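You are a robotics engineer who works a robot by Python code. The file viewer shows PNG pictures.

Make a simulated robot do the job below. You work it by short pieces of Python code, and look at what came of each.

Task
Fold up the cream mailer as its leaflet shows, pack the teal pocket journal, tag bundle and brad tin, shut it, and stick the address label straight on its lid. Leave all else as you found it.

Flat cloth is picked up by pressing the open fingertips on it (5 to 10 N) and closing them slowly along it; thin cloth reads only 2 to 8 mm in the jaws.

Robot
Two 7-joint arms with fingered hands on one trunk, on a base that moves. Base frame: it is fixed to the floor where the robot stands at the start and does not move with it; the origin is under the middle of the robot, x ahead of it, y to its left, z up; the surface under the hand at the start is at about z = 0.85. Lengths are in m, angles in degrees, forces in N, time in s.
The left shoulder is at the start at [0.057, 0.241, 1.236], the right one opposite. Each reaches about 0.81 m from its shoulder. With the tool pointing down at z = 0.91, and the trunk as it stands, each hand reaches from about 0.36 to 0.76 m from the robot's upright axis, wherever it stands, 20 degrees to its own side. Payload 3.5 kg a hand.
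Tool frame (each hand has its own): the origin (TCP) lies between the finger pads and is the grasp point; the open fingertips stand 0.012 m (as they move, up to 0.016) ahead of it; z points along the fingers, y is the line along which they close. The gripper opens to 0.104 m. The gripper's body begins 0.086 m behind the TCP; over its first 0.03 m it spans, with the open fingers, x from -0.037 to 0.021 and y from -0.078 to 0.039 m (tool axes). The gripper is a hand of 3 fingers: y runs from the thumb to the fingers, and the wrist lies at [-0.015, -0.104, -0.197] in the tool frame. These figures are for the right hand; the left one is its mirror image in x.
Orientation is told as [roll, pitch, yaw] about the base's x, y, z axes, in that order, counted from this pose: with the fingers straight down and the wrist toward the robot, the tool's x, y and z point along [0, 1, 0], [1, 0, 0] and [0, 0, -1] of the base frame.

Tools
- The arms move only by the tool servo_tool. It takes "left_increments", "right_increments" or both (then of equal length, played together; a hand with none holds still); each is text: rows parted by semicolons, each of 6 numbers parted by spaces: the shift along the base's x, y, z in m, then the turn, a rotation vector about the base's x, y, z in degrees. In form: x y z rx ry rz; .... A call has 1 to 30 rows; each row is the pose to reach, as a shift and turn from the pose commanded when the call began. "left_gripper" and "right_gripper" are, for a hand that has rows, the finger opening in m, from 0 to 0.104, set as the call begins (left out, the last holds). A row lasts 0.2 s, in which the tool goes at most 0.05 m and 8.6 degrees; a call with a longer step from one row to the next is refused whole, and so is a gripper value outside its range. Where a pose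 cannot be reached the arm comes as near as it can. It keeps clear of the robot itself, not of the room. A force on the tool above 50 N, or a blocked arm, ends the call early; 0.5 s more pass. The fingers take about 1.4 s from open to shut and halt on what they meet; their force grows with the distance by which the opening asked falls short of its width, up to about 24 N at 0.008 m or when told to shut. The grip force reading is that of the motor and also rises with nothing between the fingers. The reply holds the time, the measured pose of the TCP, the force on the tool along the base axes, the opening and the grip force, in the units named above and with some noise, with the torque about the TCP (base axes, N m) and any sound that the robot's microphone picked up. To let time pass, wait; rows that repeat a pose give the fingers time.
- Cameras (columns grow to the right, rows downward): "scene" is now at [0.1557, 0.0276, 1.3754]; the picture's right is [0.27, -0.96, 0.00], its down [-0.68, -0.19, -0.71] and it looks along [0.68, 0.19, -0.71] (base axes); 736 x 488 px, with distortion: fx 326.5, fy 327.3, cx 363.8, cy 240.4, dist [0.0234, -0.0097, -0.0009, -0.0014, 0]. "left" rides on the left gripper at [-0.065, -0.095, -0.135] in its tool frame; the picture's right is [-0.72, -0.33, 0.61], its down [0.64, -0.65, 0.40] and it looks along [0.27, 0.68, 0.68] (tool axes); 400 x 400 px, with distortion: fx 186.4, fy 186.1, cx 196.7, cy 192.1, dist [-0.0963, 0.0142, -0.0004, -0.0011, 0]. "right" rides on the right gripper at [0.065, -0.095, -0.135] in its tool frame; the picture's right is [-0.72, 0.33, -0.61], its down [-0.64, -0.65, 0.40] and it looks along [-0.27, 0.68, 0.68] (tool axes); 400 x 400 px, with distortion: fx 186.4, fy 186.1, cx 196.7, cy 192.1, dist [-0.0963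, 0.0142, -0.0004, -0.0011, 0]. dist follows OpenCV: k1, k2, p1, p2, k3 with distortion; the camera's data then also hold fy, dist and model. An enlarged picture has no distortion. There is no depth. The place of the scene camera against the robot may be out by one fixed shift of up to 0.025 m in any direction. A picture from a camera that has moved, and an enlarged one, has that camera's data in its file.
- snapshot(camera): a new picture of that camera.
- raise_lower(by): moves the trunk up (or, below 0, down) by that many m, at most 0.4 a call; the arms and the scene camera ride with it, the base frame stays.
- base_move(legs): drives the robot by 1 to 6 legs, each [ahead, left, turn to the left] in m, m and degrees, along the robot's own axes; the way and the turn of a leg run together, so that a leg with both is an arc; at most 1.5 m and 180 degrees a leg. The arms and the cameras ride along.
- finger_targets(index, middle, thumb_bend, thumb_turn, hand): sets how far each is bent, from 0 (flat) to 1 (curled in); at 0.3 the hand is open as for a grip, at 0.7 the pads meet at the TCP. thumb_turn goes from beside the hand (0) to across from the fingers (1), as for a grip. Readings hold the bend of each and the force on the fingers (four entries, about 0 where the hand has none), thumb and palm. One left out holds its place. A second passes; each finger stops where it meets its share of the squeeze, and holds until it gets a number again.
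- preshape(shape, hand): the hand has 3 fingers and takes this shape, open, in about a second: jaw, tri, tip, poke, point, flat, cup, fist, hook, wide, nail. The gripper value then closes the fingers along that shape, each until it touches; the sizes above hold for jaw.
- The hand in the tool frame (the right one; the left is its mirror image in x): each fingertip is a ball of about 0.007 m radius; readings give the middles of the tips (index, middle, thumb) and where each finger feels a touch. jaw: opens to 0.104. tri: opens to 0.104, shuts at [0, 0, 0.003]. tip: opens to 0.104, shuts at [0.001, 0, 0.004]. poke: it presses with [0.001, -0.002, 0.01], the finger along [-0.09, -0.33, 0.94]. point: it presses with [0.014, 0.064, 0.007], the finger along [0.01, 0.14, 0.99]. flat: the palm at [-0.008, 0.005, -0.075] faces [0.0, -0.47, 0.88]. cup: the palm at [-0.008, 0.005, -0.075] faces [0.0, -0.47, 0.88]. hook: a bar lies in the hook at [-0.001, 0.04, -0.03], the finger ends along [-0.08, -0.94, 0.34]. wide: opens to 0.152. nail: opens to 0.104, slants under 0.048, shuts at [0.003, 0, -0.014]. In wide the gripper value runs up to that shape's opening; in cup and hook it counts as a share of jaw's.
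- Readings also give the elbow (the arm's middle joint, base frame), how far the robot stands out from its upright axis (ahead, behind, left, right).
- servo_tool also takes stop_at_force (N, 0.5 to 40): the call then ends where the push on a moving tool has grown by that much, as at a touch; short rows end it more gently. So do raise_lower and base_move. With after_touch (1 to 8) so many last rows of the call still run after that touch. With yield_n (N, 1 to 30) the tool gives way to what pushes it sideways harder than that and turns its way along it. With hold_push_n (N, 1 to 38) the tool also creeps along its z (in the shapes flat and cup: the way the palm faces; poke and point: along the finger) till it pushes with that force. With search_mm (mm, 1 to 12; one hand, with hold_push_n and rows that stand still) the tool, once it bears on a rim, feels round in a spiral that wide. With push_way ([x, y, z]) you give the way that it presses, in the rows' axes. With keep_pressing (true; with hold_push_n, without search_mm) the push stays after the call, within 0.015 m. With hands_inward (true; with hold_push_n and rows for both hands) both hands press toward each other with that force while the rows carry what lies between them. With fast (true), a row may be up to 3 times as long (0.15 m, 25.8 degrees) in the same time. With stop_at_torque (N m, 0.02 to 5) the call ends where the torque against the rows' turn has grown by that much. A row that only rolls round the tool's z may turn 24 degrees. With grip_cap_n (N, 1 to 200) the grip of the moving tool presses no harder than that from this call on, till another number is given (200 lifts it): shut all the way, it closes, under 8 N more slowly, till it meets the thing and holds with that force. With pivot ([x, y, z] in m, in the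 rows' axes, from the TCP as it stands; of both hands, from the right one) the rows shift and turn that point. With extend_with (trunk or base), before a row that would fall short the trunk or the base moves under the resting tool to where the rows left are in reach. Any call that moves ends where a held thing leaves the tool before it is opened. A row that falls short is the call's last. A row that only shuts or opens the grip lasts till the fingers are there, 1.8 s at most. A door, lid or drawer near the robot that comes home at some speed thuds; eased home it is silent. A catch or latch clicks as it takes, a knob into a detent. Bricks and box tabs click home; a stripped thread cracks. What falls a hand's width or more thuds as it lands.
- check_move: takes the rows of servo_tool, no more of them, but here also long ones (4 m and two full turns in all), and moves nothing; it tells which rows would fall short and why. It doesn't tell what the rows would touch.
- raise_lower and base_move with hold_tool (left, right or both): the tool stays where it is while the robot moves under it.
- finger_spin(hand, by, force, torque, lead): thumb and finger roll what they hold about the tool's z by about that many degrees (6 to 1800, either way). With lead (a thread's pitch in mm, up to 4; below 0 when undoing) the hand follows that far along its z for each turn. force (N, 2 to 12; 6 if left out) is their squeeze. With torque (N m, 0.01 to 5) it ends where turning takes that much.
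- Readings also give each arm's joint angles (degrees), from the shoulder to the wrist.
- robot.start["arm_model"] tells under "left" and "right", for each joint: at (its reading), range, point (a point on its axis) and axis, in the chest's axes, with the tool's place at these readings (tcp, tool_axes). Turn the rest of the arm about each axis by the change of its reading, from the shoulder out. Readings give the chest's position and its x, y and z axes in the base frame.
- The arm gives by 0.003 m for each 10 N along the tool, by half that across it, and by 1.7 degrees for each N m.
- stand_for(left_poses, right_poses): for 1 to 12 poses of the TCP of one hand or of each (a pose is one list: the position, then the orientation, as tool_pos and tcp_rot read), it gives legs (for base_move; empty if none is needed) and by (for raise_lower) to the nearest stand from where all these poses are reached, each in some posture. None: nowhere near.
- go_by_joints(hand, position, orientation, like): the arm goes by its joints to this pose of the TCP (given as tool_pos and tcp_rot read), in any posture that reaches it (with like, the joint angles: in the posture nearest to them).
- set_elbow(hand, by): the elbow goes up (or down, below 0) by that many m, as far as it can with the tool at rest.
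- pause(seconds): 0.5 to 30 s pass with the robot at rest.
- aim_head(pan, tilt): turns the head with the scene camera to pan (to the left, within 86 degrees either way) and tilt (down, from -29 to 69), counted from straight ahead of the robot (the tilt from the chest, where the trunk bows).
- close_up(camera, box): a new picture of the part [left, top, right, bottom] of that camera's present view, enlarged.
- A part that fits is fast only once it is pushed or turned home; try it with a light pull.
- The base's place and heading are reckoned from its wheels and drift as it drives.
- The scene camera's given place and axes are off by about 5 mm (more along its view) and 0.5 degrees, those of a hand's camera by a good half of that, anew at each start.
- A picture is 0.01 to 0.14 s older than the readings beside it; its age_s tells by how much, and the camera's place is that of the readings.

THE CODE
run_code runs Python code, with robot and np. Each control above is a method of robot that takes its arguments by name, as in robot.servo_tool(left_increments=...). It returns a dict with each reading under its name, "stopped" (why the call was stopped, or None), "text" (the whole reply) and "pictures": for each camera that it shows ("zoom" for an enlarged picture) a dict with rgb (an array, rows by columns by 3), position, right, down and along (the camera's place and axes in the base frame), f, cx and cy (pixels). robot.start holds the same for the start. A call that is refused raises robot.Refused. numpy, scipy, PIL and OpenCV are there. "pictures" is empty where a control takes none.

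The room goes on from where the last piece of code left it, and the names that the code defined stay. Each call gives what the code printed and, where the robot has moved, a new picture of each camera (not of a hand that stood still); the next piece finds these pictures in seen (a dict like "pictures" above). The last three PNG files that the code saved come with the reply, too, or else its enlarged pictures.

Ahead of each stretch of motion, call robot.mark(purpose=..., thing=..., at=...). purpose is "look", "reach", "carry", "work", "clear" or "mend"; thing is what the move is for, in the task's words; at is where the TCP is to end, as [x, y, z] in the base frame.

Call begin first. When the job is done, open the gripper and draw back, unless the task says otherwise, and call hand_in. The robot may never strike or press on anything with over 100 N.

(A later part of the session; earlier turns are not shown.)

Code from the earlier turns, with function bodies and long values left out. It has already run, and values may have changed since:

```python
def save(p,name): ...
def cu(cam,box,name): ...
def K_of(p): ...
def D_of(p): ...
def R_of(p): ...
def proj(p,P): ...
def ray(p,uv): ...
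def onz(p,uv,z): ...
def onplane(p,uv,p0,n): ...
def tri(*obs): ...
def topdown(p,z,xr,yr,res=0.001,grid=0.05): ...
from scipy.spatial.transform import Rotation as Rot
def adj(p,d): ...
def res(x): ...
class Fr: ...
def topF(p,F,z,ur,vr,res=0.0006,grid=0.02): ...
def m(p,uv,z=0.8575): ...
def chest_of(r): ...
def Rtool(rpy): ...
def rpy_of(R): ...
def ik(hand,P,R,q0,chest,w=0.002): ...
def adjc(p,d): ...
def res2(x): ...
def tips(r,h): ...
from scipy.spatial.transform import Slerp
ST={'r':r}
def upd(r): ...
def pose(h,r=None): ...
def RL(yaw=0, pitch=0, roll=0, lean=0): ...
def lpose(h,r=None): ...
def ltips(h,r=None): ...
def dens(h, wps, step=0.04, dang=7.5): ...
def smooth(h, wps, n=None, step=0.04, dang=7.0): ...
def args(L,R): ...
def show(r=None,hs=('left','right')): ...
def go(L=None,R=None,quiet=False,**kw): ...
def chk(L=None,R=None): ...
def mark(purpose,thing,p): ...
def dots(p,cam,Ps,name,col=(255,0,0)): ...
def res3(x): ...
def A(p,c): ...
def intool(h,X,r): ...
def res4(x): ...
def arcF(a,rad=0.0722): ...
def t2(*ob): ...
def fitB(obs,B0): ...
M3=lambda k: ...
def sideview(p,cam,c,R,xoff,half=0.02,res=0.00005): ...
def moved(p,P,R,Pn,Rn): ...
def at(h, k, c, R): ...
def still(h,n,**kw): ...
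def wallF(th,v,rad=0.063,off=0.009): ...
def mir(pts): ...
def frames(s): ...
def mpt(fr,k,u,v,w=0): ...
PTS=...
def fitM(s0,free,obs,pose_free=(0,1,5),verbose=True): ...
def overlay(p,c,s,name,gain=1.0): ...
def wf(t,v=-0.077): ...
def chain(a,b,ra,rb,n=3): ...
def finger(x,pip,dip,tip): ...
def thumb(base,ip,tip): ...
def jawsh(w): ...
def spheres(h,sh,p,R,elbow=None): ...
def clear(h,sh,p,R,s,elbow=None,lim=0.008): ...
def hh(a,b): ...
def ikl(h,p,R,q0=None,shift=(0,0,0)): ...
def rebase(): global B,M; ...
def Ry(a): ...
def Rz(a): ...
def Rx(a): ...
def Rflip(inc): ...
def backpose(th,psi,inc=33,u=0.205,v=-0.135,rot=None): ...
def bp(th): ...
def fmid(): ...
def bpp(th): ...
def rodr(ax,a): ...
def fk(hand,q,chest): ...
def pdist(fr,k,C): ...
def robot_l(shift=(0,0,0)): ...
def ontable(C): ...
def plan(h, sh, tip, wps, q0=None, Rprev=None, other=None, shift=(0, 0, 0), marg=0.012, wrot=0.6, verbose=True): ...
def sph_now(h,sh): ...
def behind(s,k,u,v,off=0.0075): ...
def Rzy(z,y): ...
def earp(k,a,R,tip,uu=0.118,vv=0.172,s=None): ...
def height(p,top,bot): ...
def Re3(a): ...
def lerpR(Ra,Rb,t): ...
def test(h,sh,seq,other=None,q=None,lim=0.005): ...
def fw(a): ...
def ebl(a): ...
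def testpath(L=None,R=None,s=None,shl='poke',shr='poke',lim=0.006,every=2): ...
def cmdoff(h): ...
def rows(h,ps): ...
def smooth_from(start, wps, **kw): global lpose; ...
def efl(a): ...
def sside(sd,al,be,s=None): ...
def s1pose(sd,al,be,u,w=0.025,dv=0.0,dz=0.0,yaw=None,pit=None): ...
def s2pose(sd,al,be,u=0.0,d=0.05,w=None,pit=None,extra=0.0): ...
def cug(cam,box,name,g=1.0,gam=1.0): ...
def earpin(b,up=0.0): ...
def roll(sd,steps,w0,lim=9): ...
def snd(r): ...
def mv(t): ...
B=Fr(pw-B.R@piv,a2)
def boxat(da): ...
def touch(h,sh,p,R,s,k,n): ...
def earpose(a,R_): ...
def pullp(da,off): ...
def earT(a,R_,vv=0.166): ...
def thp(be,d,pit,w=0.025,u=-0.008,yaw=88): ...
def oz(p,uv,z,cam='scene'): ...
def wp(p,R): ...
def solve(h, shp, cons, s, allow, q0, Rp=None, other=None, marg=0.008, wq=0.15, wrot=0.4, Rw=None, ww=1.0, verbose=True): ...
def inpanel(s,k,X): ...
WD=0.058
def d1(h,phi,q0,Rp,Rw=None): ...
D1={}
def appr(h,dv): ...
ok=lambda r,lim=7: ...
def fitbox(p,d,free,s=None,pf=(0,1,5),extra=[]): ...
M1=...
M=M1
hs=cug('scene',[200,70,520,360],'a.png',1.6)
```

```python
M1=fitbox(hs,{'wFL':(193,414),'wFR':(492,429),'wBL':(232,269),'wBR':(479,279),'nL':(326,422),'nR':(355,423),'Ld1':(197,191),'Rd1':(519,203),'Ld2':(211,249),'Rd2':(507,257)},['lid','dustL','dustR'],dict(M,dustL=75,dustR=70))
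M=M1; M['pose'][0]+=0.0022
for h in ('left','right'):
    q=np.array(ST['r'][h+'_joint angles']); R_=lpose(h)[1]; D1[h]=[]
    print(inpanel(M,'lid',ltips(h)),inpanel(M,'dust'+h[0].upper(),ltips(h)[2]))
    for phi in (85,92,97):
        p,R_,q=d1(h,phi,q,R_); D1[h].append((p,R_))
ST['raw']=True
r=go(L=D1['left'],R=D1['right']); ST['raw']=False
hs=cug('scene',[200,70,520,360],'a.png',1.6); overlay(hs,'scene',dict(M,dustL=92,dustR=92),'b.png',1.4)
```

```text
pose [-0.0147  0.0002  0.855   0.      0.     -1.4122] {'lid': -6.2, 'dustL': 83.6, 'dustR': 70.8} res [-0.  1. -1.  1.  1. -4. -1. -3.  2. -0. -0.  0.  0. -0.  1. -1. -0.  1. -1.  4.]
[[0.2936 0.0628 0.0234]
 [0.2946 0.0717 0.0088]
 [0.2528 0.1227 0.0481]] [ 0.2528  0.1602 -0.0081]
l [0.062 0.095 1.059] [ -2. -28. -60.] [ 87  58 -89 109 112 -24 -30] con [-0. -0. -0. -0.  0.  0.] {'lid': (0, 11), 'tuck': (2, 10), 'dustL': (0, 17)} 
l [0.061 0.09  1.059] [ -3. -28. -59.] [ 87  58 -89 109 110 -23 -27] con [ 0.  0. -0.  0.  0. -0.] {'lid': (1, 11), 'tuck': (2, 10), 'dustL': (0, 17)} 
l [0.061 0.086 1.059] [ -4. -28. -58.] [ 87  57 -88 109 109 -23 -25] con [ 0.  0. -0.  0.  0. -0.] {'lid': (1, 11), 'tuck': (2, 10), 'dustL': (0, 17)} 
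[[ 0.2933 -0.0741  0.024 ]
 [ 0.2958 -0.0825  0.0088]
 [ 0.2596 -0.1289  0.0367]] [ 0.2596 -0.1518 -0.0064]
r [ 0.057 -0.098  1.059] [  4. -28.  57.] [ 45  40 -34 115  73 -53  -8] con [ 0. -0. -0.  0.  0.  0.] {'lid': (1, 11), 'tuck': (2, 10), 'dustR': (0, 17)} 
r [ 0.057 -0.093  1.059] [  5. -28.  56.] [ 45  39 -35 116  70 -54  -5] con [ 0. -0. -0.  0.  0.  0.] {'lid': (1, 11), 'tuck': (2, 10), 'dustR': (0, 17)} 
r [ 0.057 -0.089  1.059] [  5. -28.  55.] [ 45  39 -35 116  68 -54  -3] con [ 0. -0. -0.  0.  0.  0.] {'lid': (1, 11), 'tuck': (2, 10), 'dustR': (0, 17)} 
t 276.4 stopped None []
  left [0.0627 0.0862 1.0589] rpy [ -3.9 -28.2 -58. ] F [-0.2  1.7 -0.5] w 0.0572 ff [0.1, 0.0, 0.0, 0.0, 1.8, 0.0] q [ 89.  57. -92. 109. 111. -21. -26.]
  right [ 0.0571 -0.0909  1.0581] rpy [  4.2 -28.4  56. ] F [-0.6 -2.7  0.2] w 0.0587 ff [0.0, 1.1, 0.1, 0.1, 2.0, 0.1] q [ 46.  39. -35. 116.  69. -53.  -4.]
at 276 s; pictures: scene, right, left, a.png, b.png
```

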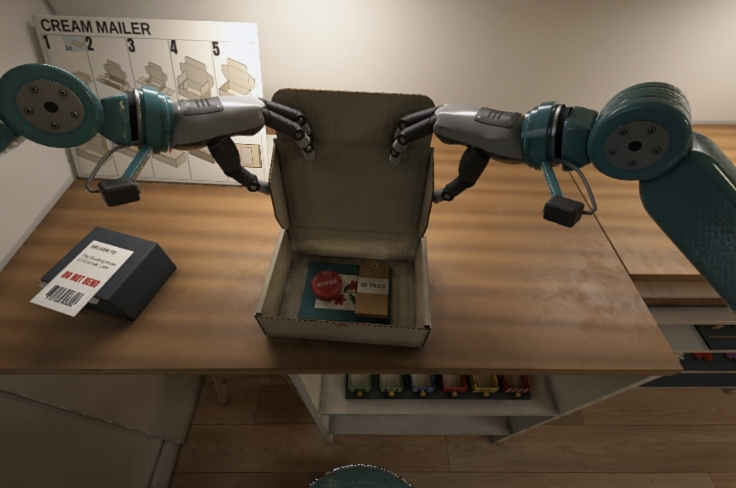

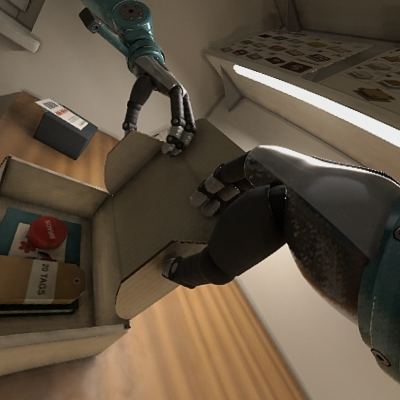

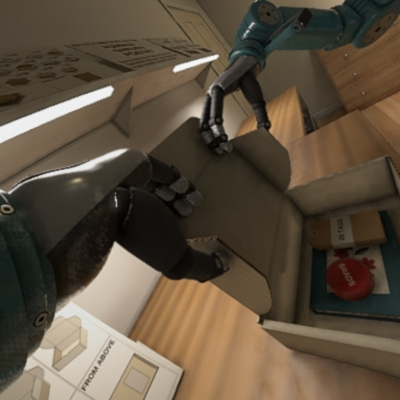

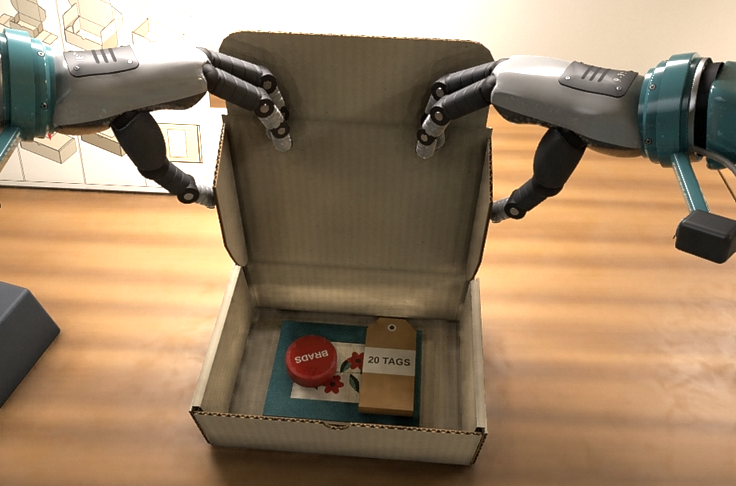

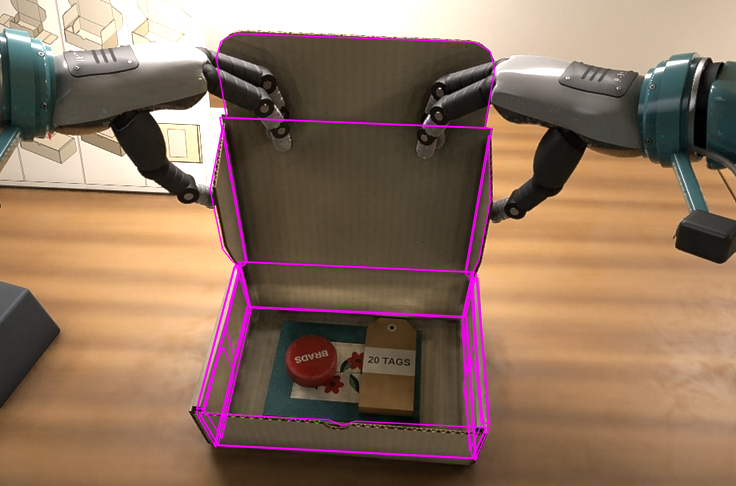

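```python
M1=fitbox(hs,{'wFL':(190,411),'wFR':(487,434),'wBL':(234,266),'wBR':(479,282),'nL':(322,423),'nR':(351,425),'Ld1':(215,195),'Rd1':(493,212),'tL':(240,32),'tR':(468,41)},['lid','dustL','dustR'],dict(M,dustL=94,dustR=94))
M=M1; M['pose'][0]+=0.0022; rebase(); print(B.o,B.a,robot_l((0,0,0)),ontable(np.array([[-0.08,0.12,0.85],[-0.08,-0.12,0.85]])))
for h in ('left','right'): print(inpanel(M,'lid',ltips(h)),inpanel(M,'dust'+h[0].upper(),ltips(h)[2]))
def st(th,ph,pd,back=None):
    b=M['back'] if back is None else back
    return dict(M,back=b,lid=th+90-b,tuck=ph,dustL=pd,dustR=pd)
def zp(h,s,w,q0,Rp,at_=0.266,lt=0.03,gt=0.0,gf=0.0,lf=0.05,other=None,verbose=True,Rw=None):
    sg=1 if h=='left' else -1; k='dustL' if sg>0 else 'dustR'; Rk,tk=frames(s)['tuck']
    tgt=behind(s,k,at_,sg*(0.11+lt),0.0075+gt)
    def cons(C,p,R):
        f=(C[[5,11]]-tk)@Rk; m=f[np.argmax(f[:,2])]
        return np.r_[(C[17]-tgt)*400,(m[2]+0.0095+gf)*400,max(0,sg*m[1]-0.085)*300,max(0,0.04-sg*m[1])*100,(m[0]-0.305-lf)*150]
    return solve(h,jawsh(w),cons,s,{k:[15,16,17],'lid':[15,16,17,3,4,9,10],'tuck':[3,4,5,9,10,11],'sideL':[17],'sideR':[17],'spineL':[17],'spineR':[17],'inL':[17],'inR':[17],'eFL':[17],'eFR':[17],'front':[5,11]},q0,Rp,other=other,marg=0.005,verbose=verbose,Rw=Rw,ww=0.3)
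SEQ=[(st(-6,0,57),0.085,dict(gt=0.006,gf=0.008)),(st(-6,0,80),0.085,dict(gf=0.004)),(st(-6,0,99),0.085,dict(gf=0.002)),(st(12,5,99),0.085,{}),(st(30,8,99),0.085,{}),(st(48,10,99),0.085,{}),
     (st(48,10,99),0.085,dict(lt=0.014)),(st(48,35,99),0.075,dict(lt=0.014)),(st(48,60,99),0.075,dict(lt=0.014)),(st(50,85,99),0.07,dict(lt=0.014,lf=0.047)),(st(55,103,99),0.07,dict(lt=0.014,lf=0.042)),(st(70,103,99),0.07,dict(lt=0.014,lf=0.035))]
for h in ('left','right'):
    q=np.array(ST['r'][h+'_joint angles']); R_=lpose(h)[1]
    for s,w,kw in SEQ: p,R_,q=zp(h,s,w,q,R_,**kw)
```

```text
pose [-0.016   0.0017  0.855   0.      0.     -3.0088] {'lid': -5.5, 'dustL': 96.3, 'dustR': 90.0} res [-1.  1.  0.  1.  0. -3.  0. -3.  1. -0. -1. -0. -0. -3.  0. -3. -3.  3. 10.  7.]
[0.5615 0.0703 0.    ] 18.880468479887636 [-0.4232 -0.0559  0.    ] [0.0514 0.0325]
[[0.2967 0.0571 0.0189]
 [0.2974 0.0666 0.0046]
 [0.2592 0.1138 0.0458]] [ 0.2592  0.1561 -0.0098]
[[ 0.2969 -0.0573  0.0177]
 [ 0.2972 -0.0647  0.0033]
 [ 0.257  -0.1174  0.0402]] [ 0.257  -0.1512 -0.0084]
l [0.1   0.116 1.083] [ -0. -49. -46.] [ 57  60 -61 112 114  -7 -43] con [ 0.2 -0.3  0.5  0.2  0.4  0.  -1.2] {'tuck': (-1, 3), 'dustL': (6, 17)} 
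l [0.094 0.108 1.084] [-30. -51. -33.] [ 38  46 -32 100 126 -33 -49] con [ 0.1 -0.1  0.2  0.1  0.2  0.  -0.7] {'tuck': (-1, 3), 'dustL': (0, 17)} 
l [0.092 0.103 1.085] [-47. -52. -26.] [ 33  33 -19  92 125 -48 -48] con [ 0.1 -0.   0.1  0.   0.   0.  -0.3] {'tuck': (-1, 3), 'dustL': (0, 17)} 
l [0.04  0.103 1.08 ] [-25. -70. -52.] [ 24  21  -4  92 125 -69 -67] con [-0. -0.  0.  0.  0.  0. -0.] {'tuck': (0, 3), 'dustL': (0, 17)} 
l [-0.007  0.102  1.058] [  32.  -72. -110.] [ 19  16   3  93 125 -84 -85] con [-0. -0.  0. -0.  0.  0. -0.] {'tuck': (0, 5), 'dustL': (0, 17)} 
l [-0.043  0.1    1.024] [  59.  -59. -141.] [  19   21   -4   90  131  -93 -106] con [-0. -0.  0.  0.  0.  0. -0.] {'tuck': (0, 5), 'dustL': (0, 17)} 
l [-0.038  0.098  1.03 ] [  62.  -48. -141.] [  20   25   -6   95  128  -90 -111] con [-0. -0.  0. -0.  0.  0. -0.] {'tuck': (0, 5), 'dustL': (0, 17)} 
l [-0.044  0.103  1.021] [  71.  -39. -154.] [  24   29  -13   89  133  -95 -127] con [-0.  -0.   0.   0.   0.   0.  -0.1] {'tuck': (0, 5), 'dustL': (0, 17)} 
l [-0.046  0.093  1.011] [  64.  -23. -142.] [  20   34  -12  104  120  -85 -127] con [ 0. -0. -0. -0.  0.  0.  0.] {'tuck': (0, 5), 'dustL': (0, 17)} 
l [-0.044  0.087  0.997] [  61.  -10. -133.] [  14   36  -10  118  105  -75 -123] con [ 0.  0. -0. -0.  0.  0.  0.] {'tuck': (0, 5), 'dustL': (0, 17)} 
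l [-0.046  0.084  0.976] [  60.    7. -127.] [  11   38  -13  129   85  -70 -119] con [ 0.  0. -0. -0.  0.  0. -0.] {'tuck': (0, 11), 'dustL': (0, 17)} 
l [-0.056  0.084  0.947] [  48.    9. -127.] [  15   38  -20  130   75  -75 -106] con [ 0.  0. -0. -0.  0.  0. -0.] {'front': (0, 5), 'tuck': (0, 11), 'dustL': (0, 17)} 
r [ 0.101 -0.116  1.083] [ 11. -48.  46.] [ 30  41 -24 117  74 -31 -13] con [ 0.2  0.3  0.4  0.2  0.4  0.  -1.3] {'tuck': (1, 3), 'dustR': (6, 17)} 
r [ 0.094 -0.108  1.084] [ 31. -50.  33.] [ 26  37 -21 113  89 -29 -20] con [ 0.1  0.1  0.2  0.1  0.2  0.  -0.7] {'tuck': (-1, 3), 'dustR': (0, 17)} 
r [ 0.092 -0.103  1.085] [ 47. -52.  26.] [ 23  28 -14 107 104 -37 -34] con [ 0.1  0.   0.1  0.   0.   0.  -0.3] {'tuck': (-1, 3), 'dustR': (0, 17)} 
r [ 0.04  -0.103  1.08 ] [ 25. -70.  52.] [ 15  17  -3 107 116 -55 -64] con [-0.  0.  0.  0.  0.  0. -0.] {'tuck': (0, 3), 'dustR': (0, 17)} 
r [-0.006 -0.102  1.058] [-30. -71. 110.] [ 11  13   1 106 119 -71 -84] con [-0.  0.  0. -0.  0.  0. -0.] {'tuck': (0, 5), 'dustR': (0, 17)} 
r [-0.043 -0.1    1.024] [-59. -59. 142.] [   9   13   -1  104  120  -83 -103] con [-0.  0.  0. -0.  0.  0. -0.] {'tuck': (0, 5), 'dustR': (0, 17)} 
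r [-0.038 -0.098  1.03 ] [-59. -48. 141.] [  11   17   -2  108  116  -81 -105] con [-0.  0. -0. -0.  0.  0.  0.] {'tuck': (0, 5), 'dustR': (0, 17)} 
r [-0.043 -0.103  1.021] [-67. -39. 153.] [  15   21   -7  103  120  -86 -118] con [-0.   0.   0.   0.   0.   0.  -0.1] {'tuck': (0, 5), 'dustR': (0, 17)} 
r [-0.045 -0.093  1.011] [-62. -23. 142.] [  12   25   -8  118  105  -77 -116] con [ 0. -0. -0. -0.  0.  0.  0.] {'tuck': (0, 5), 'dustR': (0, 17)} 
r [-0.044 -0.087  0.997] [-62. -10. 133.] [   6   25  -10  129   85  -70 -112] con [ 0. -0. -0. -0.  0.  0.  0.] {'tuck': (0, 5), 'dustR': (0, 17)} 
r [-0.047 -0.084  0.978] [-43.   5. 129.] [ 23  28 -26 134  65 -83 -83] con [ 0.  0. -0. -0.  0.  0. -0.] {'tuck': (0, 11), 'dustR': (0, 17)} 
r [-0.056 -0.084  0.949] [-33.   8. 128.] [ 30  30 -37 131  62 -84 -73] con [ 0.  0. -0. -0.  0.  0. -0.] {'front': (3, 5), 'lid': (4, 16), 'tuck': (0, 11), 'dustR': (0, 17)}
at 276 s; pictures: none, as the robot has not moved
```

```python
M1=fitbox(hs,{'wFL':(190,411),'wFR':(487,434),'wBL':(234,266),'wBR':(479,282),'nL':(322,423),'nR':(351,425),'Ld1':(215,195),'Rd1':(493,212),'lTR':(490,128)},['lid','dustL','dustR'],dict(M,dustL=94,dustR=94))
M=M1; M['pose'][0]+=0.0022; M['lid']-=0.7; rebase(); print(M['lid'])
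for h in ('left','right'): print(inpanel(M,'lid',ltips(h)),inpanel(M,'dust'+h[0].upper(),ltips(h)[2]))
def cp(h,s,w,q0,Rp,at_=0.264,lt=0.024,gt=0.0,gf=0.008,verbose=True):
    sg=1 if h=='left' else -1; k='dustL' if sg>0 else 'dustR'; Rk,tk=frames(s)['tuck']
    tgt=behind(s,k,at_,sg*(0.11+lt),0.0075+gt)
    def cons(C,p,R):
        f=(C[[5,11]]-tk)@Rk; m=f[np.argmin(f[:,2])]
        return np.r_[(C[17]-tgt)*400,max(0,0.0075+gf-m[2])*400,max(0,0.311-f[:,0].min())*200]
    return solve(h,jawsh(w),cons,s,{k:[15,16,17],'tuck':[3,4,5,9,10,11],'lid':[5,11]},q0,Rp,marg=0.006,verbose=verbose,wrot=0.8)
th0=M['lid']-(90-M['back']); print(th0)
SEQ=[(st(th0,0,97),dict(lt=0.036,gf=0.003)),(st(th0,0,101),dict(lt=0.024,gf=0.005))]+[(st(t,0,101),{}) for t in (0,8,17,26,35,44,52,60)]
CP={}
for h in ('left','right'):
    q=np.array(ST['r'][h+'_joint angles']); R_=lpose(h)[1]; CP[h]=[]
    for s,kw in SEQ: p,R_,q=cp(h,s,WD,q,R_,**kw); CP[h].append((p,R_))
```

```text
pose [-0.0022  0.0001  0.855   0.      0.      0.2496] {'lid': -4.6, 'dustL': 97.1, 'dustR': 89.6} res [-1.  2.  0.  0. -1. -3. -1. -3.  1. -0. -1. -0. -0. -0.  0. -0.  3.  7.]
-5.252417508976635
[[0.2968 0.0566 0.018 ]
 [0.2974 0.066  0.0037]
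 [0.2595 0.1134 0.0449]] [ 0.2595  0.1551 -0.01  ]
[[ 0.2969 -0.0578  0.0174]
 [ 0.2972 -0.0653  0.0029]
 [ 0.2571 -0.1178  0.0403]] [ 0.2571 -0.1514 -0.0085]
-8.752417508976635
l [0.074 0.089 1.068] [  7. -38. -67.] [ 67  58 -68 108 122 -24 -55] con [-0.  0.  0.  0.  0.] {'tuck': (3, 11), 'dustL': (0, 17)} 
l [0.079 0.089 1.068] [ 22. -42. -80.] [ 56  55 -56 107 126 -26 -74] con [-0. -0.  0.  0.  0.] {'tuck': (5, 11), 'dustL': (0, 17)} 
l [0.056 0.089 1.065] [ 30. -42. -91.] [ 42  52 -40 108 125 -36 -84] con [-0. -0.  0.  0.  0.] {'dustL': (0, 17)} 
l [0.037 0.089 1.06 ] [ 36. -41. -99.] [ 34  49 -31 110 123 -44 -88] con [-0. -0.  0.  0.  0.] {'dustL': (0, 17)} 
l [0.017 0.088 1.051] [  41.  -39. -107.] [ 29  46 -25 111 121 -50 -93] con [-0. -0. -0.  0.  0.] {'dustL': (0, 17)} 
l [-0.001  0.088  1.039] [  44.  -35. -113.] [ 25  44 -21 112 119 -56 -98] con [-0. -0. -0.  0.  0.] {'dustL': (0, 17)} 
l [-0.017  0.088  1.025] [  47.  -31. -118.] [  22   44  -20  113  117  -61 -102] con [-0. -0. -0.  0.  0.] {'dustL': (0, 17)} 
l [-0.031  0.088  1.008] [  53.  -26. -122.] [  16   43  -17  115  115  -61 -111] con [-0.  0. -0.  0.  0.] {'tuck': (6, 7), 'dustL': (0, 17)} 
l [-0.042  0.088  0.99 ] [  59.  -21. -126.] [  11   41  -14  116  113  -63 -121] con [-0. -0. -0.  0.  0.] {'tuck': (6, 7), 'dustL': (0, 17)} 
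l [-0.05   0.088  0.972] [  64.  -15. -129.] [   6   37  -10  116  109  -67 -130] con [-0. -0. -0.  0.  0.] {'tuck': (6, 7), 'dustL': (0, 17)} 
r [ 0.074 -0.089  1.068] [ -2. -38.  67.] [ 39  40 -31 115  80 -45 -23] con [-0.  0.  0.  0.  0.] {'lid': (5, 11), 'tuck': (3, 11), 'dustR': (0, 17)} 
r [ 0.079 -0.088  1.068] [-12. -41.  81.] [ 39  39 -30 111  92 -44 -44] con [-0.  0.  0.  0.  0.] {'tuck': (5, 11), 'dustR': (0, 17)} 
r [ 0.056 -0.088  1.065] [-21. -42.  92.] [ 35  39 -28 113  98 -46 -57] con [-0.  0.  0.  0.  0.] {'dustR': (0, 17)} 
r [ 0.037 -0.088  1.06 ] [-25. -40.  99.] [ 32  40 -26 115 101 -48 -64] con [-0.  0. -0.  0.  0.] {'dustR': (0, 17)} 
r [ 0.018 -0.088  1.051] [-30. -38. 106.] [ 30  40 -26 117 103 -51 -70] con [-0.  0. -0.  0.  0.] {'dustR': (0, 17)} 
r [-0.001 -0.088  1.039] [-34. -35. 112.] [ 28  41 -26 119 103 -52 -76] con [-0.  0. -0.  0.  0.] {'tuck': (6, 7), 'dustR': (0, 17)} 
r [-0.018 -0.088  1.024] [-43. -30. 119.] [ 22  42 -25 123 101 -51 -85] con [-0.  0. -0.  0.  0.] {'tuck': (6, 7), 'dustR': (0, 17)} 
r [-0.033 -0.088  1.007] [-50. -24. 124.] [ 17  42 -24 125  99 -49 -96] con [-0.  0. -0.  0.  0.] {'tuck': (6, 7), 'dustR': (0, 17)} 
r [-0.043 -0.089  0.989] [-56. -19. 128.] [  12   42  -24  126   98  -49 -106] con [-0.  0. -0.  0.  0.] {'tuck': (6, 7), 'dustR': (0, 17)} 
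r [-0.051 -0.089  0.971] [-61. -13. 131.] [   8   42  -24  127   96  -48 -117] con [-0.  0. -0.  0.  0.] {'tuck': (6, 7), 'dustR': (0, 17)}
at 276 s; pictures: none, as the robot has not moved
```

```python
def dens2(Ls,Rs,step=0.035,dang=7.0):
    a,b=lpose('left'),lpose('right'); L=[];R=[]
    for x,y in zip(Ls,Rs):
        n=max(1,*[int(np.ceil(max(np.linalg.norm(p[0]-q[0])/step,np.degrees(Rot.from_matrix(p[1]@q[1].T).magnitude())/dang)-1e-6)) for p,q in ((x,a),(y,b))])
        for out,p,q in ((L,x,a),(R,y,b)):
            sl=Slerp([0,1],Rot.from_matrix([q[1],p[1]])); out+=[(q[0]+(p[0]-q[0])*i/n,sl(i/n).as_matrix()) for i in range(1,n+1)]
        a,b=x,y
    return dict(L=L,R=R)
def mirror(pR):
    p,R_=pR; S=np.diag([1,-1,1]); return S@p,S@R_@np.diag([-1,1,1])
M['lid']=-6.8; th0=-10.3
SEQ=[(st(th0,0,99),dict(lt=0.035,gf=0.003)),(st(th0+1,0,105),dict(lt=0.024,gf=0.005))]
q=np.array(ST['r']['right_joint angles']); R_=lpose('right')[1]; Rs=[]
for s,kw in SEQ: p,R_,q=cp('right',s,WD,q,R_,**kw); Rs.append((p,R_))
Ls=[mirror(x) for x in Rs]; d=dens2(Ls,Rs); t=robot.check_move(**args(d['L'],d['R']))['text']; print(len(d['L']),t[:200])
if t.startswith('every row'):
    ST['raw']=True; r=go(**d); ST['raw']=False
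    for h in ('left','right'): print(inpanel(SEQ[-1][0],'lid',ltips(h)))
    hs=cug('scene',[200,70,520,360],'a.png',1.6); overlay(hs,'scene',st(th0+1,0,100),'b.png',1.4)
```

```text
r [ 0.079 -0.088  1.068] [ -1. -38.  67.] [ 40  40 -31 114  79 -45 -22] con [-0.  0.  0.  0.  0.] {'lid': (6, 11), 'tuck': (3, 11), 'dustR': (0, 17)} 
r [ 0.08  -0.087  1.068] [-12. -41.  80.] [ 39  39 -31 111  91 -44 -43] con [-0. -0.  0.  0.  0.] {'tuck': (5, 11), 'dustR': (0, 17)} 
4 every row is in reach
left fingertips at the last pose, as now bent (base frame): [[0.619, 0.149, 1.088], [0.633, 0.159, 1.09], [0.596, 0.202, 1.042]]
right fingertips at the last pose, as now bent (b
t 277.8 stopped None []
  left [0.0797 0.0849 1.067 ] rpy [ 11.8 -40.9 -80.1] F [-0.   1.7  0.4] w 0.0577 ff [0.0, 0.1, 0.0, 0.0, 2.0, 0.0] q [ 64.  52. -63.  98. 138. -37. -78.]
  right [ 0.0794 -0.0851  1.0688] rpy [-11.4 -41.3  79.8] F [-0.5 -1.1  0. ] w 0.0573 ff [0.1, 0.0, 0.0, 0.1, 1.6, 0.0] q [ 40.  39. -31. 111.  91. -43. -43.]
[[0.3095 0.0536 0.0281]
 [0.3141 0.0588 0.0125]
 [0.2636 0.1103 0.026 ]]
[[ 0.3119 -0.0547  0.0288]
 [ 0.3161 -0.059   0.0137]
 [ 0.2644 -0.1098  0.0257]]
at 278 s; pictures: scene, right, left, a.png, b.png
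```

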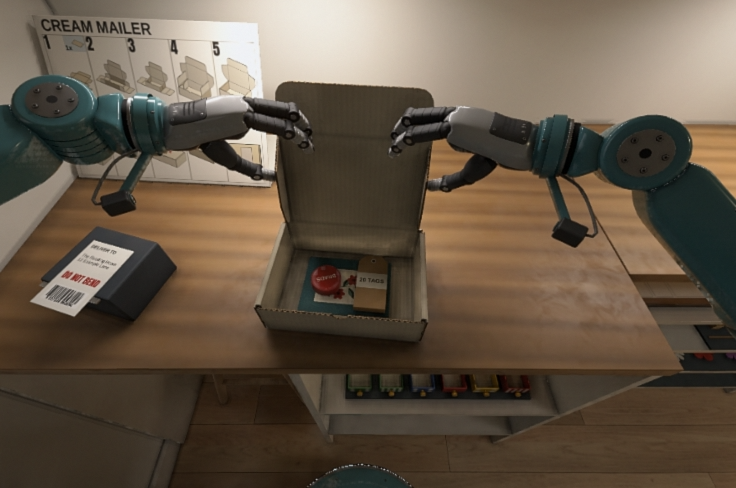

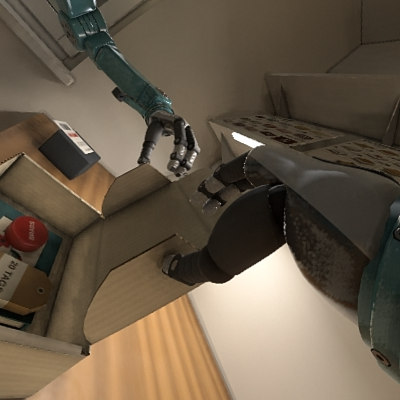

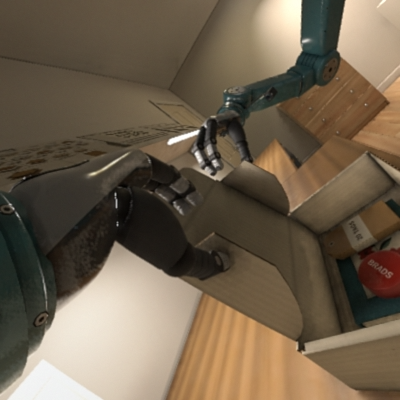

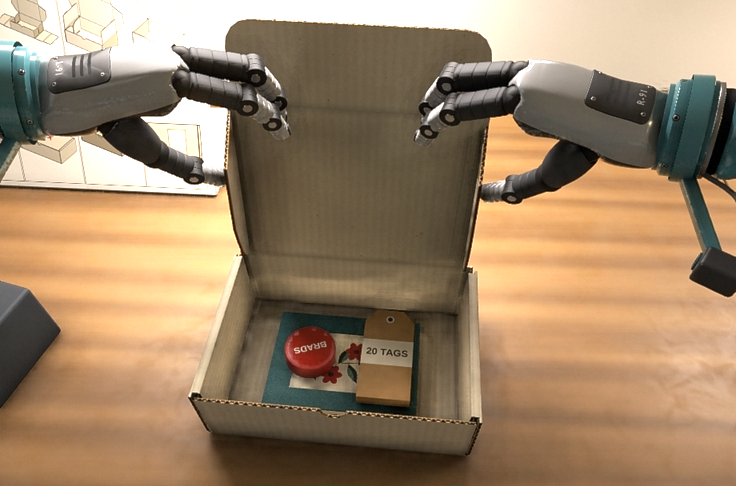

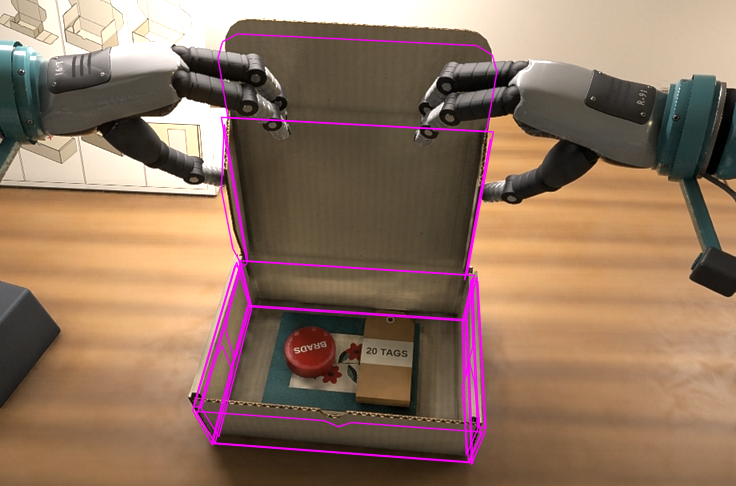

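```python
M1=fitbox(hs,{'wFL':(188,396),'wFR':(482,424),'wBL':(237,255),'wBR':(477,272),'nL':(320,410),'nR':(349,412),'Ld1':(224,171),'Rd1':(481,187),'Ld2':(233,222)},['lid','dustL','dustR'],dict(M,dustL=104,dustR=100))
M=M1; M['pose'][0]+=0.0022; rebase(); print(B.o,B.a,robot_l((0,0,0)))
for h in ('left','right'): print(inpanel(M,'lid',ltips(h)),inpanel(M,'dust'+h[0].upper(),ltips(h)[2]))
overlay(hs,'scene',M,'a.png',1.4); h3=cug('left',[150,140,390,380],'b.png',1.6); overlay(h3,'left',M,'b.png',1.7)
W2=0.085
SEQ=[(st(-6,0,60),W2,dict(lt=0.02,gt=0.006,gf=0.008,lf=0.054)),(st(-6,0,80),W2,dict(lt=0.018,gf=0.004,lf=0.054)),(st(-6,0,100),W2,dict(lt=0.018,gf=0.002,lf=0.054))]+[(st(t,f,100),W2,dict(lt=0.018,lf=0.054)) for t,f in ((12,6),(30,10),(48,14))]+[
     (st(48,35,100),0.075,dict(lt=0.018,lf=0.053)),(st(48,60,100),0.075,dict(lt=0.018)),(st(50,85,100),0.07,dict(lt=0.018,lf=0.047)),(st(55,103,100),0.07,dict(lt=0.018,lf=0.042)),(st(70,103,100),0.07,dict(lt=0.018,lf=0.035))]
R_=RL(95,-58,0); q=ikl('right',np.array([0.1,-0.11,1.09]),R_)[0]
for s,w,kw in SEQ: p,R_,q=zp('right',s,w,q,R_,**kw)
```

```text
pose [ 0.0087  0.0022  0.855   0.      0.     -1.2335] {'lid': -10.1, 'dustL': 99.1, 'dustR': 96.4} res [ 1.  1. -0. -0. -1. -2.  0.  0.  1. -0. -2.  0. -0. -3. -0.  0.  0.  9.]
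[0.5711 0.0761 0.    ] 17.89654682187507 [-0.433  -0.0657  0.    ]
[[0.304  0.0528 0.0514]
 [0.3098 0.0584 0.0363]
 [0.2581 0.1094 0.0471]] [ 0.2581  0.1576 -0.008 ]
[[ 0.307  -0.0554  0.0501]
 [ 0.3123 -0.0594  0.0353]
 [ 0.2601 -0.1107  0.0423]] [ 0.2601 -0.1529 -0.0065]
r [ 0.106 -0.112  1.083] [ 43. -53.  49.] [ 39  21 -11  79 115 -69 -47] con [ 0.2  0.2  0.4  0.1  0.3  0.  -1. ] {'dustR': (6, 17)} 
r [ 0.101 -0.106  1.085] [ 51. -56.  40.] [ 35  16  -6  82 115 -67 -48] con [ 0.1  0.1  0.2  0.1  0.1  0.  -0.5] {'tuck': (4, 5), 'dustR': (0, 17)} 
r [ 0.099 -0.103  1.086] [ 56. -58.  34.] [ 32  13  -3  83 114 -67 -48] con [ 0.   0.   0.1  0.   0.   0.  -0.3] {'tuck': (2, 5), 'dustR': (0, 17)} 
r [ 0.045 -0.103  1.083] [ 17. -72.  75.] [ 28  11   0  88 117 -78 -67] con [-0.   0.   0.   0.   0.   0.  -0.1] {'tuck': (0, 5), 'dustR': (0, 17)} 
r [-0.003 -0.102  1.063] [-35. -66. 129.] [ 24  13  -2  93 120 -85 -84] con [-0.  0.  0. -0.  0.  0. -0.] {'tuck': (0, 5), 'dustR': (0, 17)} 
r [-0.042 -0.101  1.028] [-53. -50. 148.] [  21   20   -9   98  121  -88 -103] con [-0.  0.  0. -0.  0.  0. -0.] {'tuck': (0, 5), 'dustR': (0, 17)} 
r [-0.045 -0.102  1.02 ] [-58. -40. 153.] [  22   24  -13   99  121  -87 -112] con [-0.1  0.1  0.1  0.1  0.1  0.  -0.3] {'tuck': (0, 5), 'dustR': (0, 17)} 
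r [-0.046 -0.091  1.009] [-52. -24. 140.] [  19   29  -15  116  103  -75 -104] con [ 0. -0. -0. -0.  0.  0.  0.] {'tuck': (0, 5), 'dustR': (0, 17)} 
r [-0.044 -0.085  0.996] [-49. -12. 130.] [ 18  30 -18 127  82 -71 -92] con [ 0. -0. -0. -0.  0.  0.  0.] {'tuck': (0, 5), 'dustR': (0, 17)} 
r [-0.048 -0.083  0.977] [-39.   3. 127.] [ 28  30 -30 130  67 -80 -77] con [ 0.  0. -0. -0.  0.  0. -0.] {'tuck': (0, 11), 'dustR': (0, 17)} 
r [-0.057 -0.082  0.947] [-33.   5. 127.] [ 30  31 -37 128  63 -81 -72] con [ 0.  0. -0. -0.  0.  0. -0.] {'front': (3, 5), 'tuck': (0, 11), 'dustR': (0, 17)}
at 278 s; pictures: a.png, b.png
```

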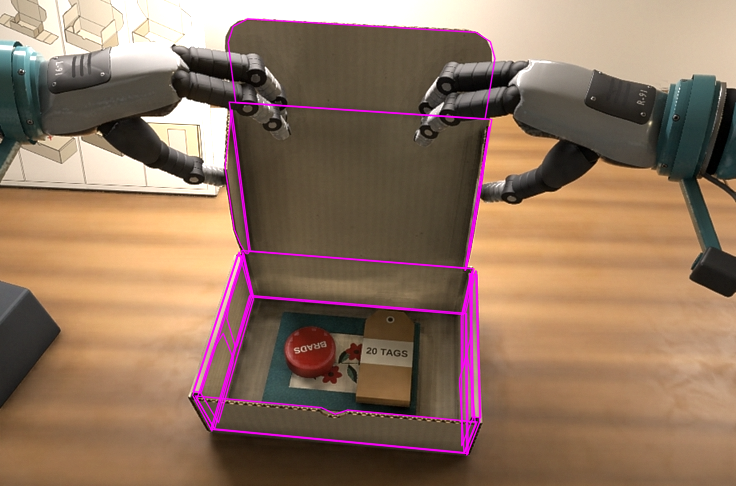

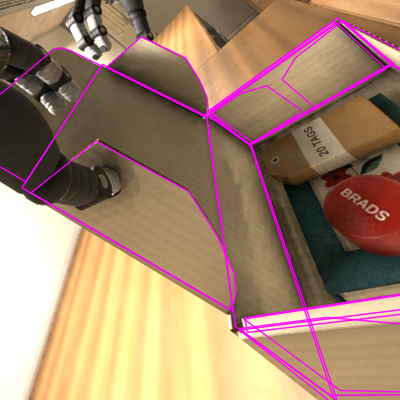

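```python
W2=0.09
def thumbat(h,c,R_,w): return np.array(c)-R_@np.array([0,-(w/2+0.0075),0.003]),R_
Rr=lpose('right')[1]; Rl=lpose('left')[1]
R_=RL(95,-58,0); q=ikl('right',np.array([0.1,-0.11,1.09]),R_)[0]
Rw=Rzy((0.0,0.88,-0.48),(0.25,0.45,0.86))
pz,Rz0,q=zp('right',st(-8,0,62),W2,q,Rw,lt=0.02,gt=0.006,gf=0.008,lf=0.054,Rw=Rw)
A1=[thumbat('right',behind(st(-12.5,0,pd),'dustR',0.26,-0.155,0.0075+g),Rr,WD) for pd,g in ((85,0),(70,0),(60,0.01))]
oz_=(pz+[0.004,-0.052,0.0],Rz0)
mid=((A1[-1][0]+oz_[0])/2+[-0.012,-0.022,0.004],lerpR(Rr,Rz0,0.6) if 'lerpR' in globals() else Rz0)
print(A1[-1][0],mid[0],oz_[0])
A2=smooth_from(A1[-1],[mid,oz_])
for th in (-12,-5):
    print(th); testpath(L=[mirror(x) for x in A1[-1:]+A2],R=A1[-1:]+A2,s=st(th,0,62),shl=jawsh(0.08),shr=jawsh(0.08),every=1,lim=0.006)
d=dens2([mirror(x) for x in A1+A2],A1+A2); print(len(d['L']),robot.check_move(**args(d['L'],d['R']))['text'][:300])
```

```text
r [ 0.111 -0.112  1.085] [ 42. -52.  46.] [ 37  21 -11  84 112 -64 -45] con [ 0.1  0.1  0.1  0.   0.1  0.  -0.4] {'dustR': (6, 17)} 
[ 0.0812 -0.1233  1.065 ] [ 0.0863 -0.1655  1.0788] [ 0.1153 -0.1638  1.0845]
-12
rows 8 flags 0
-5
0 {'L': {'tuck': (-8, 11)}, 'R': {'tuck': (-8, 11)}}
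1 {'L': {'tuck': (-7, 10)}, 'R': {'tuck': (-7, 10)}}
2 {'L': {'tuck': (5, 5)}, 'R': {'tuck': (5, 5)}}
rows 8 flags 3
10 every row is in reach
left fingertips at the last pose, as now bent (base frame): [[0.646, 0.253, 1.114], [0.66, 0.26, 1.108], [0.611, 0.276, 1.056]]
right fingertips at the last pose, as now bent (base frame): [[0.735, -0.022, 1.113], [0.75, -0.019, 1.106], [0.72, -0.061, 1.055]]
at 278 s; pictures: scene
```

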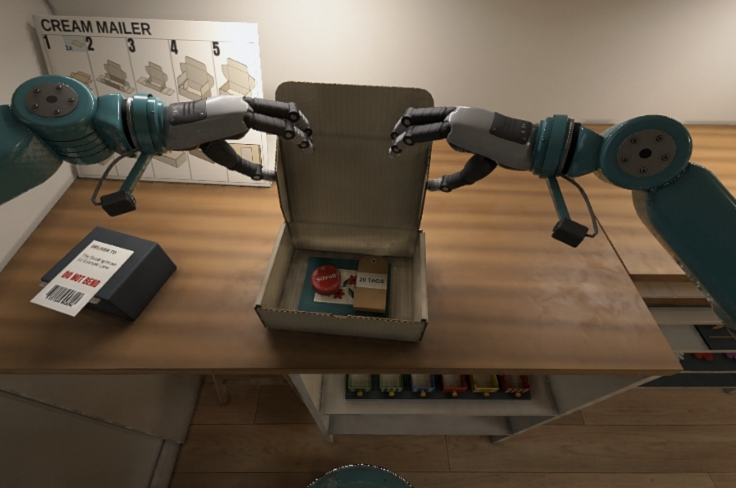

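```python
A1=[thumbat('right',behind(st(th,0,pd),'dustR',0.26,-0.155,0.0075+g),Rr,WD) for th,pd,g in ((-12.5,90,0),(-11,75,0),(-9,60,0.012))]
mid=(np.array([0.08,-0.172,1.078]),mid[1])
A2=smooth_from(A1[-1],[mid,oz_])
testpath(L=[mirror(x) for x in A1[-1:]+A2],R=A1[-1:]+A2,s=st(-8,0,62),shl=jawsh(W2),shr=jawsh(W2),every=1,lim=0.004)
d=dens2([mirror(x) for x in A1+A2],A1+A2)
mark('reach','cream mailer',pz)
ST['raw']=True; r=go(**d,left_gripper=W2,right_gripper=W2); ST['raw']=False
print(r['left_fingertips'],r['right_fingertips'])
hs=cug('scene',[200,70,520,360],'a.png',1.6); hl=cug('left',[100,100,380,380],'b.png',1.5); hr=cug('right',[20,100,300,380],'c.png',1.5)
```

```text
1 {'L': {'tuck': (3, 11)}, 'R': {'tuck': (3, 11)}}
rows 8 flags 1
t 280.3 stopped None []
  left [0.1152 0.1639 1.0848] rpy [-42.2 -52.5 -45.5] F [ 0.2 -0.6  0.5] w 0.0905 ff [0.0, 0.0, 0.0, 0.0, 0.0, 0.1] q [ 62.  31. -38.  45. 144. -83. -67.]
  right [ 0.1155 -0.1636  1.0843] rpy [ 41.8 -52.4  45.8] F [-0.3 -1.   0.7] w 0.0893 ff [0.0, 0.1, 0.0, 0.0, 0.1, 0.0] q [ 40.  33. -18.  80. 129. -63. -53.]
[[-0.0057, 0.0517, 0.0043], [0.0104, 0.0518, 0.0048], [0.0002, -0.0533, 0.0035]] [[0.0062, 0.0518, 0.0034], [-0.0115, 0.0524, 0.0046], [0.0004, -0.0533, 0.0022]]
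at 280 s; pictures: scene, right, left, a.png, b.png, c.png
```

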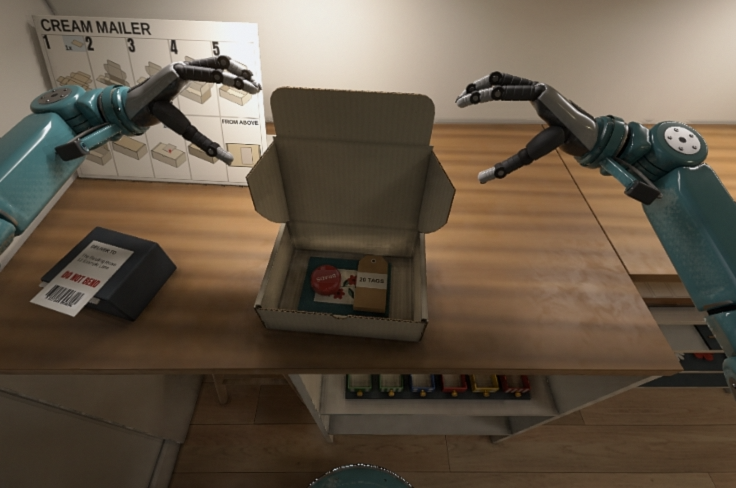

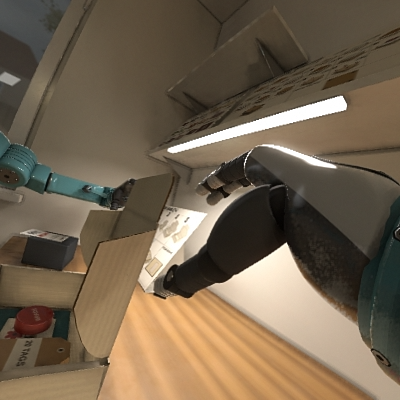

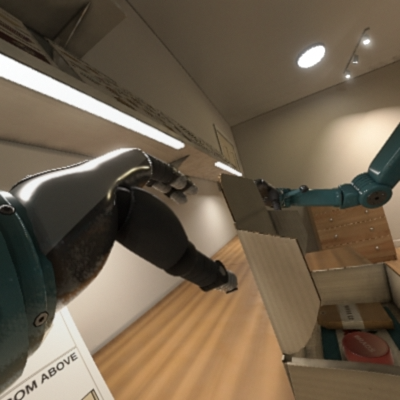

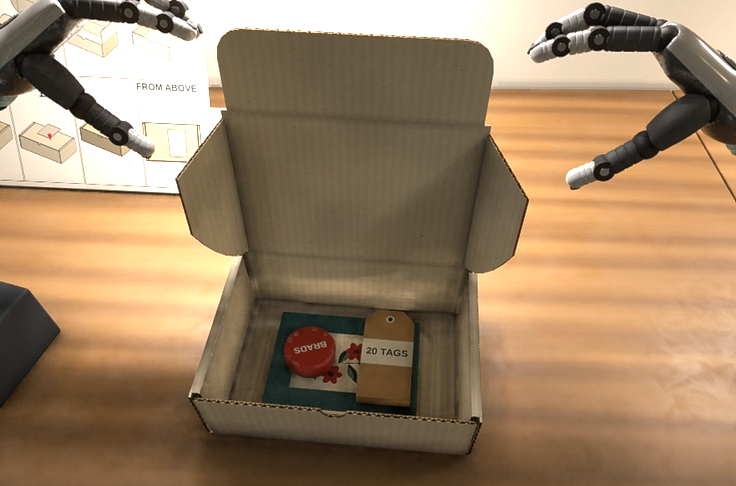

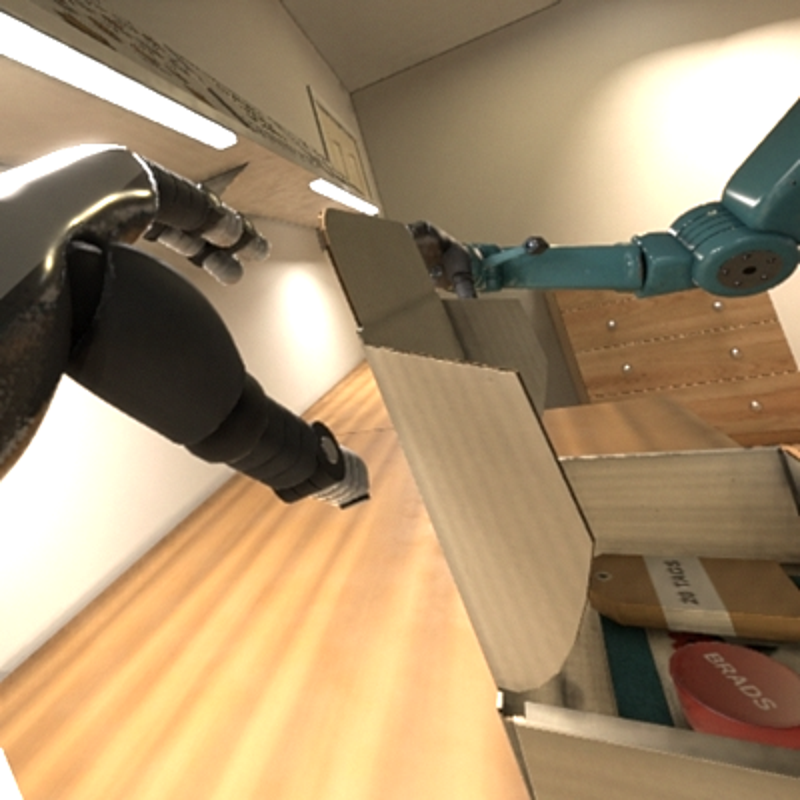

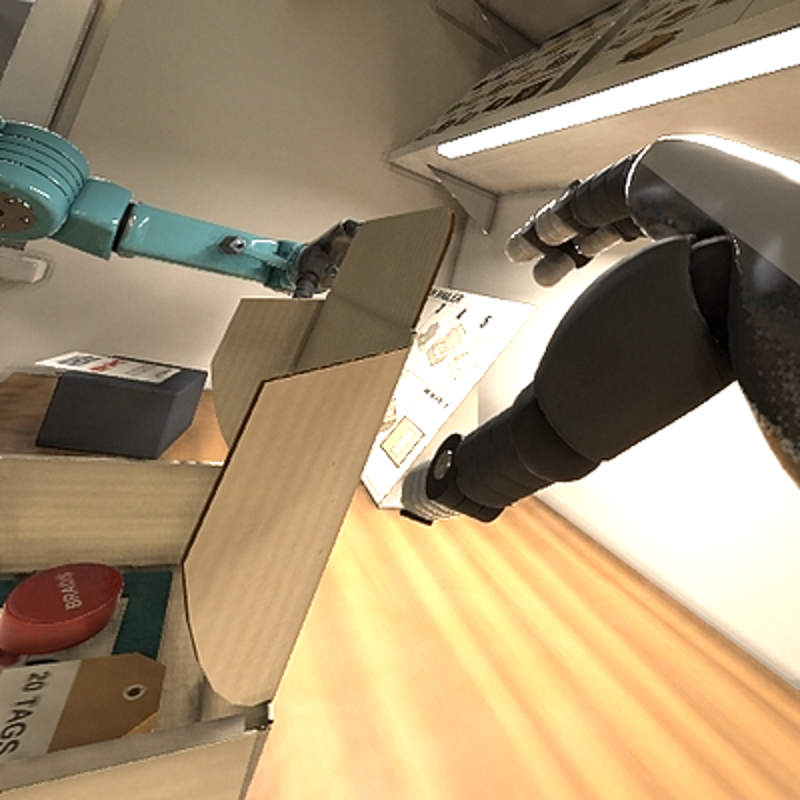

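```python
h_=lambda d:{k:np.array(v)/2 for k,v in d.items()}
obs=[(hs,'scene',{'wFL':(188,396),'wFR':(482,424),'wBL':(237,255),'wBR':(477,272),'Ld1':(175,179),'Ld2':(191,235),'Rd1':(529,198),'Rd2':(514,258),'lTR':(490,127),'lTL':(221,111)}),
     (hl,'left',h_({'Ld1':(518,372),'Ld2':(594,541),'lTL':(359,330),'kL':(500,692)})),(hr,'right',h_({'Rd1':(262,381),'Rd2':(182,562),'lTR':(414,331),'Ld1':(241,297),'kR':(270,705)}))]
M1=fitM(dict(M,dustL=62,dustR=62,lid=-4),['back','lid','dustL','dustR'],obs,pose_free=(0,1,2,5))
overlay(hl,'left',M1,'b.png',1.5); overlay(hr,'right',M1,'c.png',1.5)
print(t2((hs,'scene',(490,127)),(hr,'right',(207,165.5))),mpt(frames(M1),*PTS['lTR']),t2((hs,'scene',(221,111)),(hl,'left',(179.5,165))),mpt(frames(M1),*PTS['lTL']))
```

```text
pose [-0.0032  0.0006  0.8564  0.      0.      0.3375] {'back': 81.5, 'lid': 2.5, 'dustL': 66.1, 'dustR': 60.0} res [-0.  2.  0. -0. -3. -2. -0. -1.  2. -1.  2. -1.  0.  2. -0. -3.  2. -0. -0. -1. -0.  0.  0.  2.  2.  0.  1.  9. -0. -1.  1. -0. -3. -2.  1. -1.  0.
  4.]
(array([ 0.1048, -0.1081,  1.0783]), array([0.0006, 0.0006])) [ 0.1021 -0.1088  1.0799] (array([0.1016, 0.1115, 1.0796]), array([0.0013, 0.0013])) [0.1008 0.1112 1.0799]
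at 280 s; pictures: b.png, c.png
```

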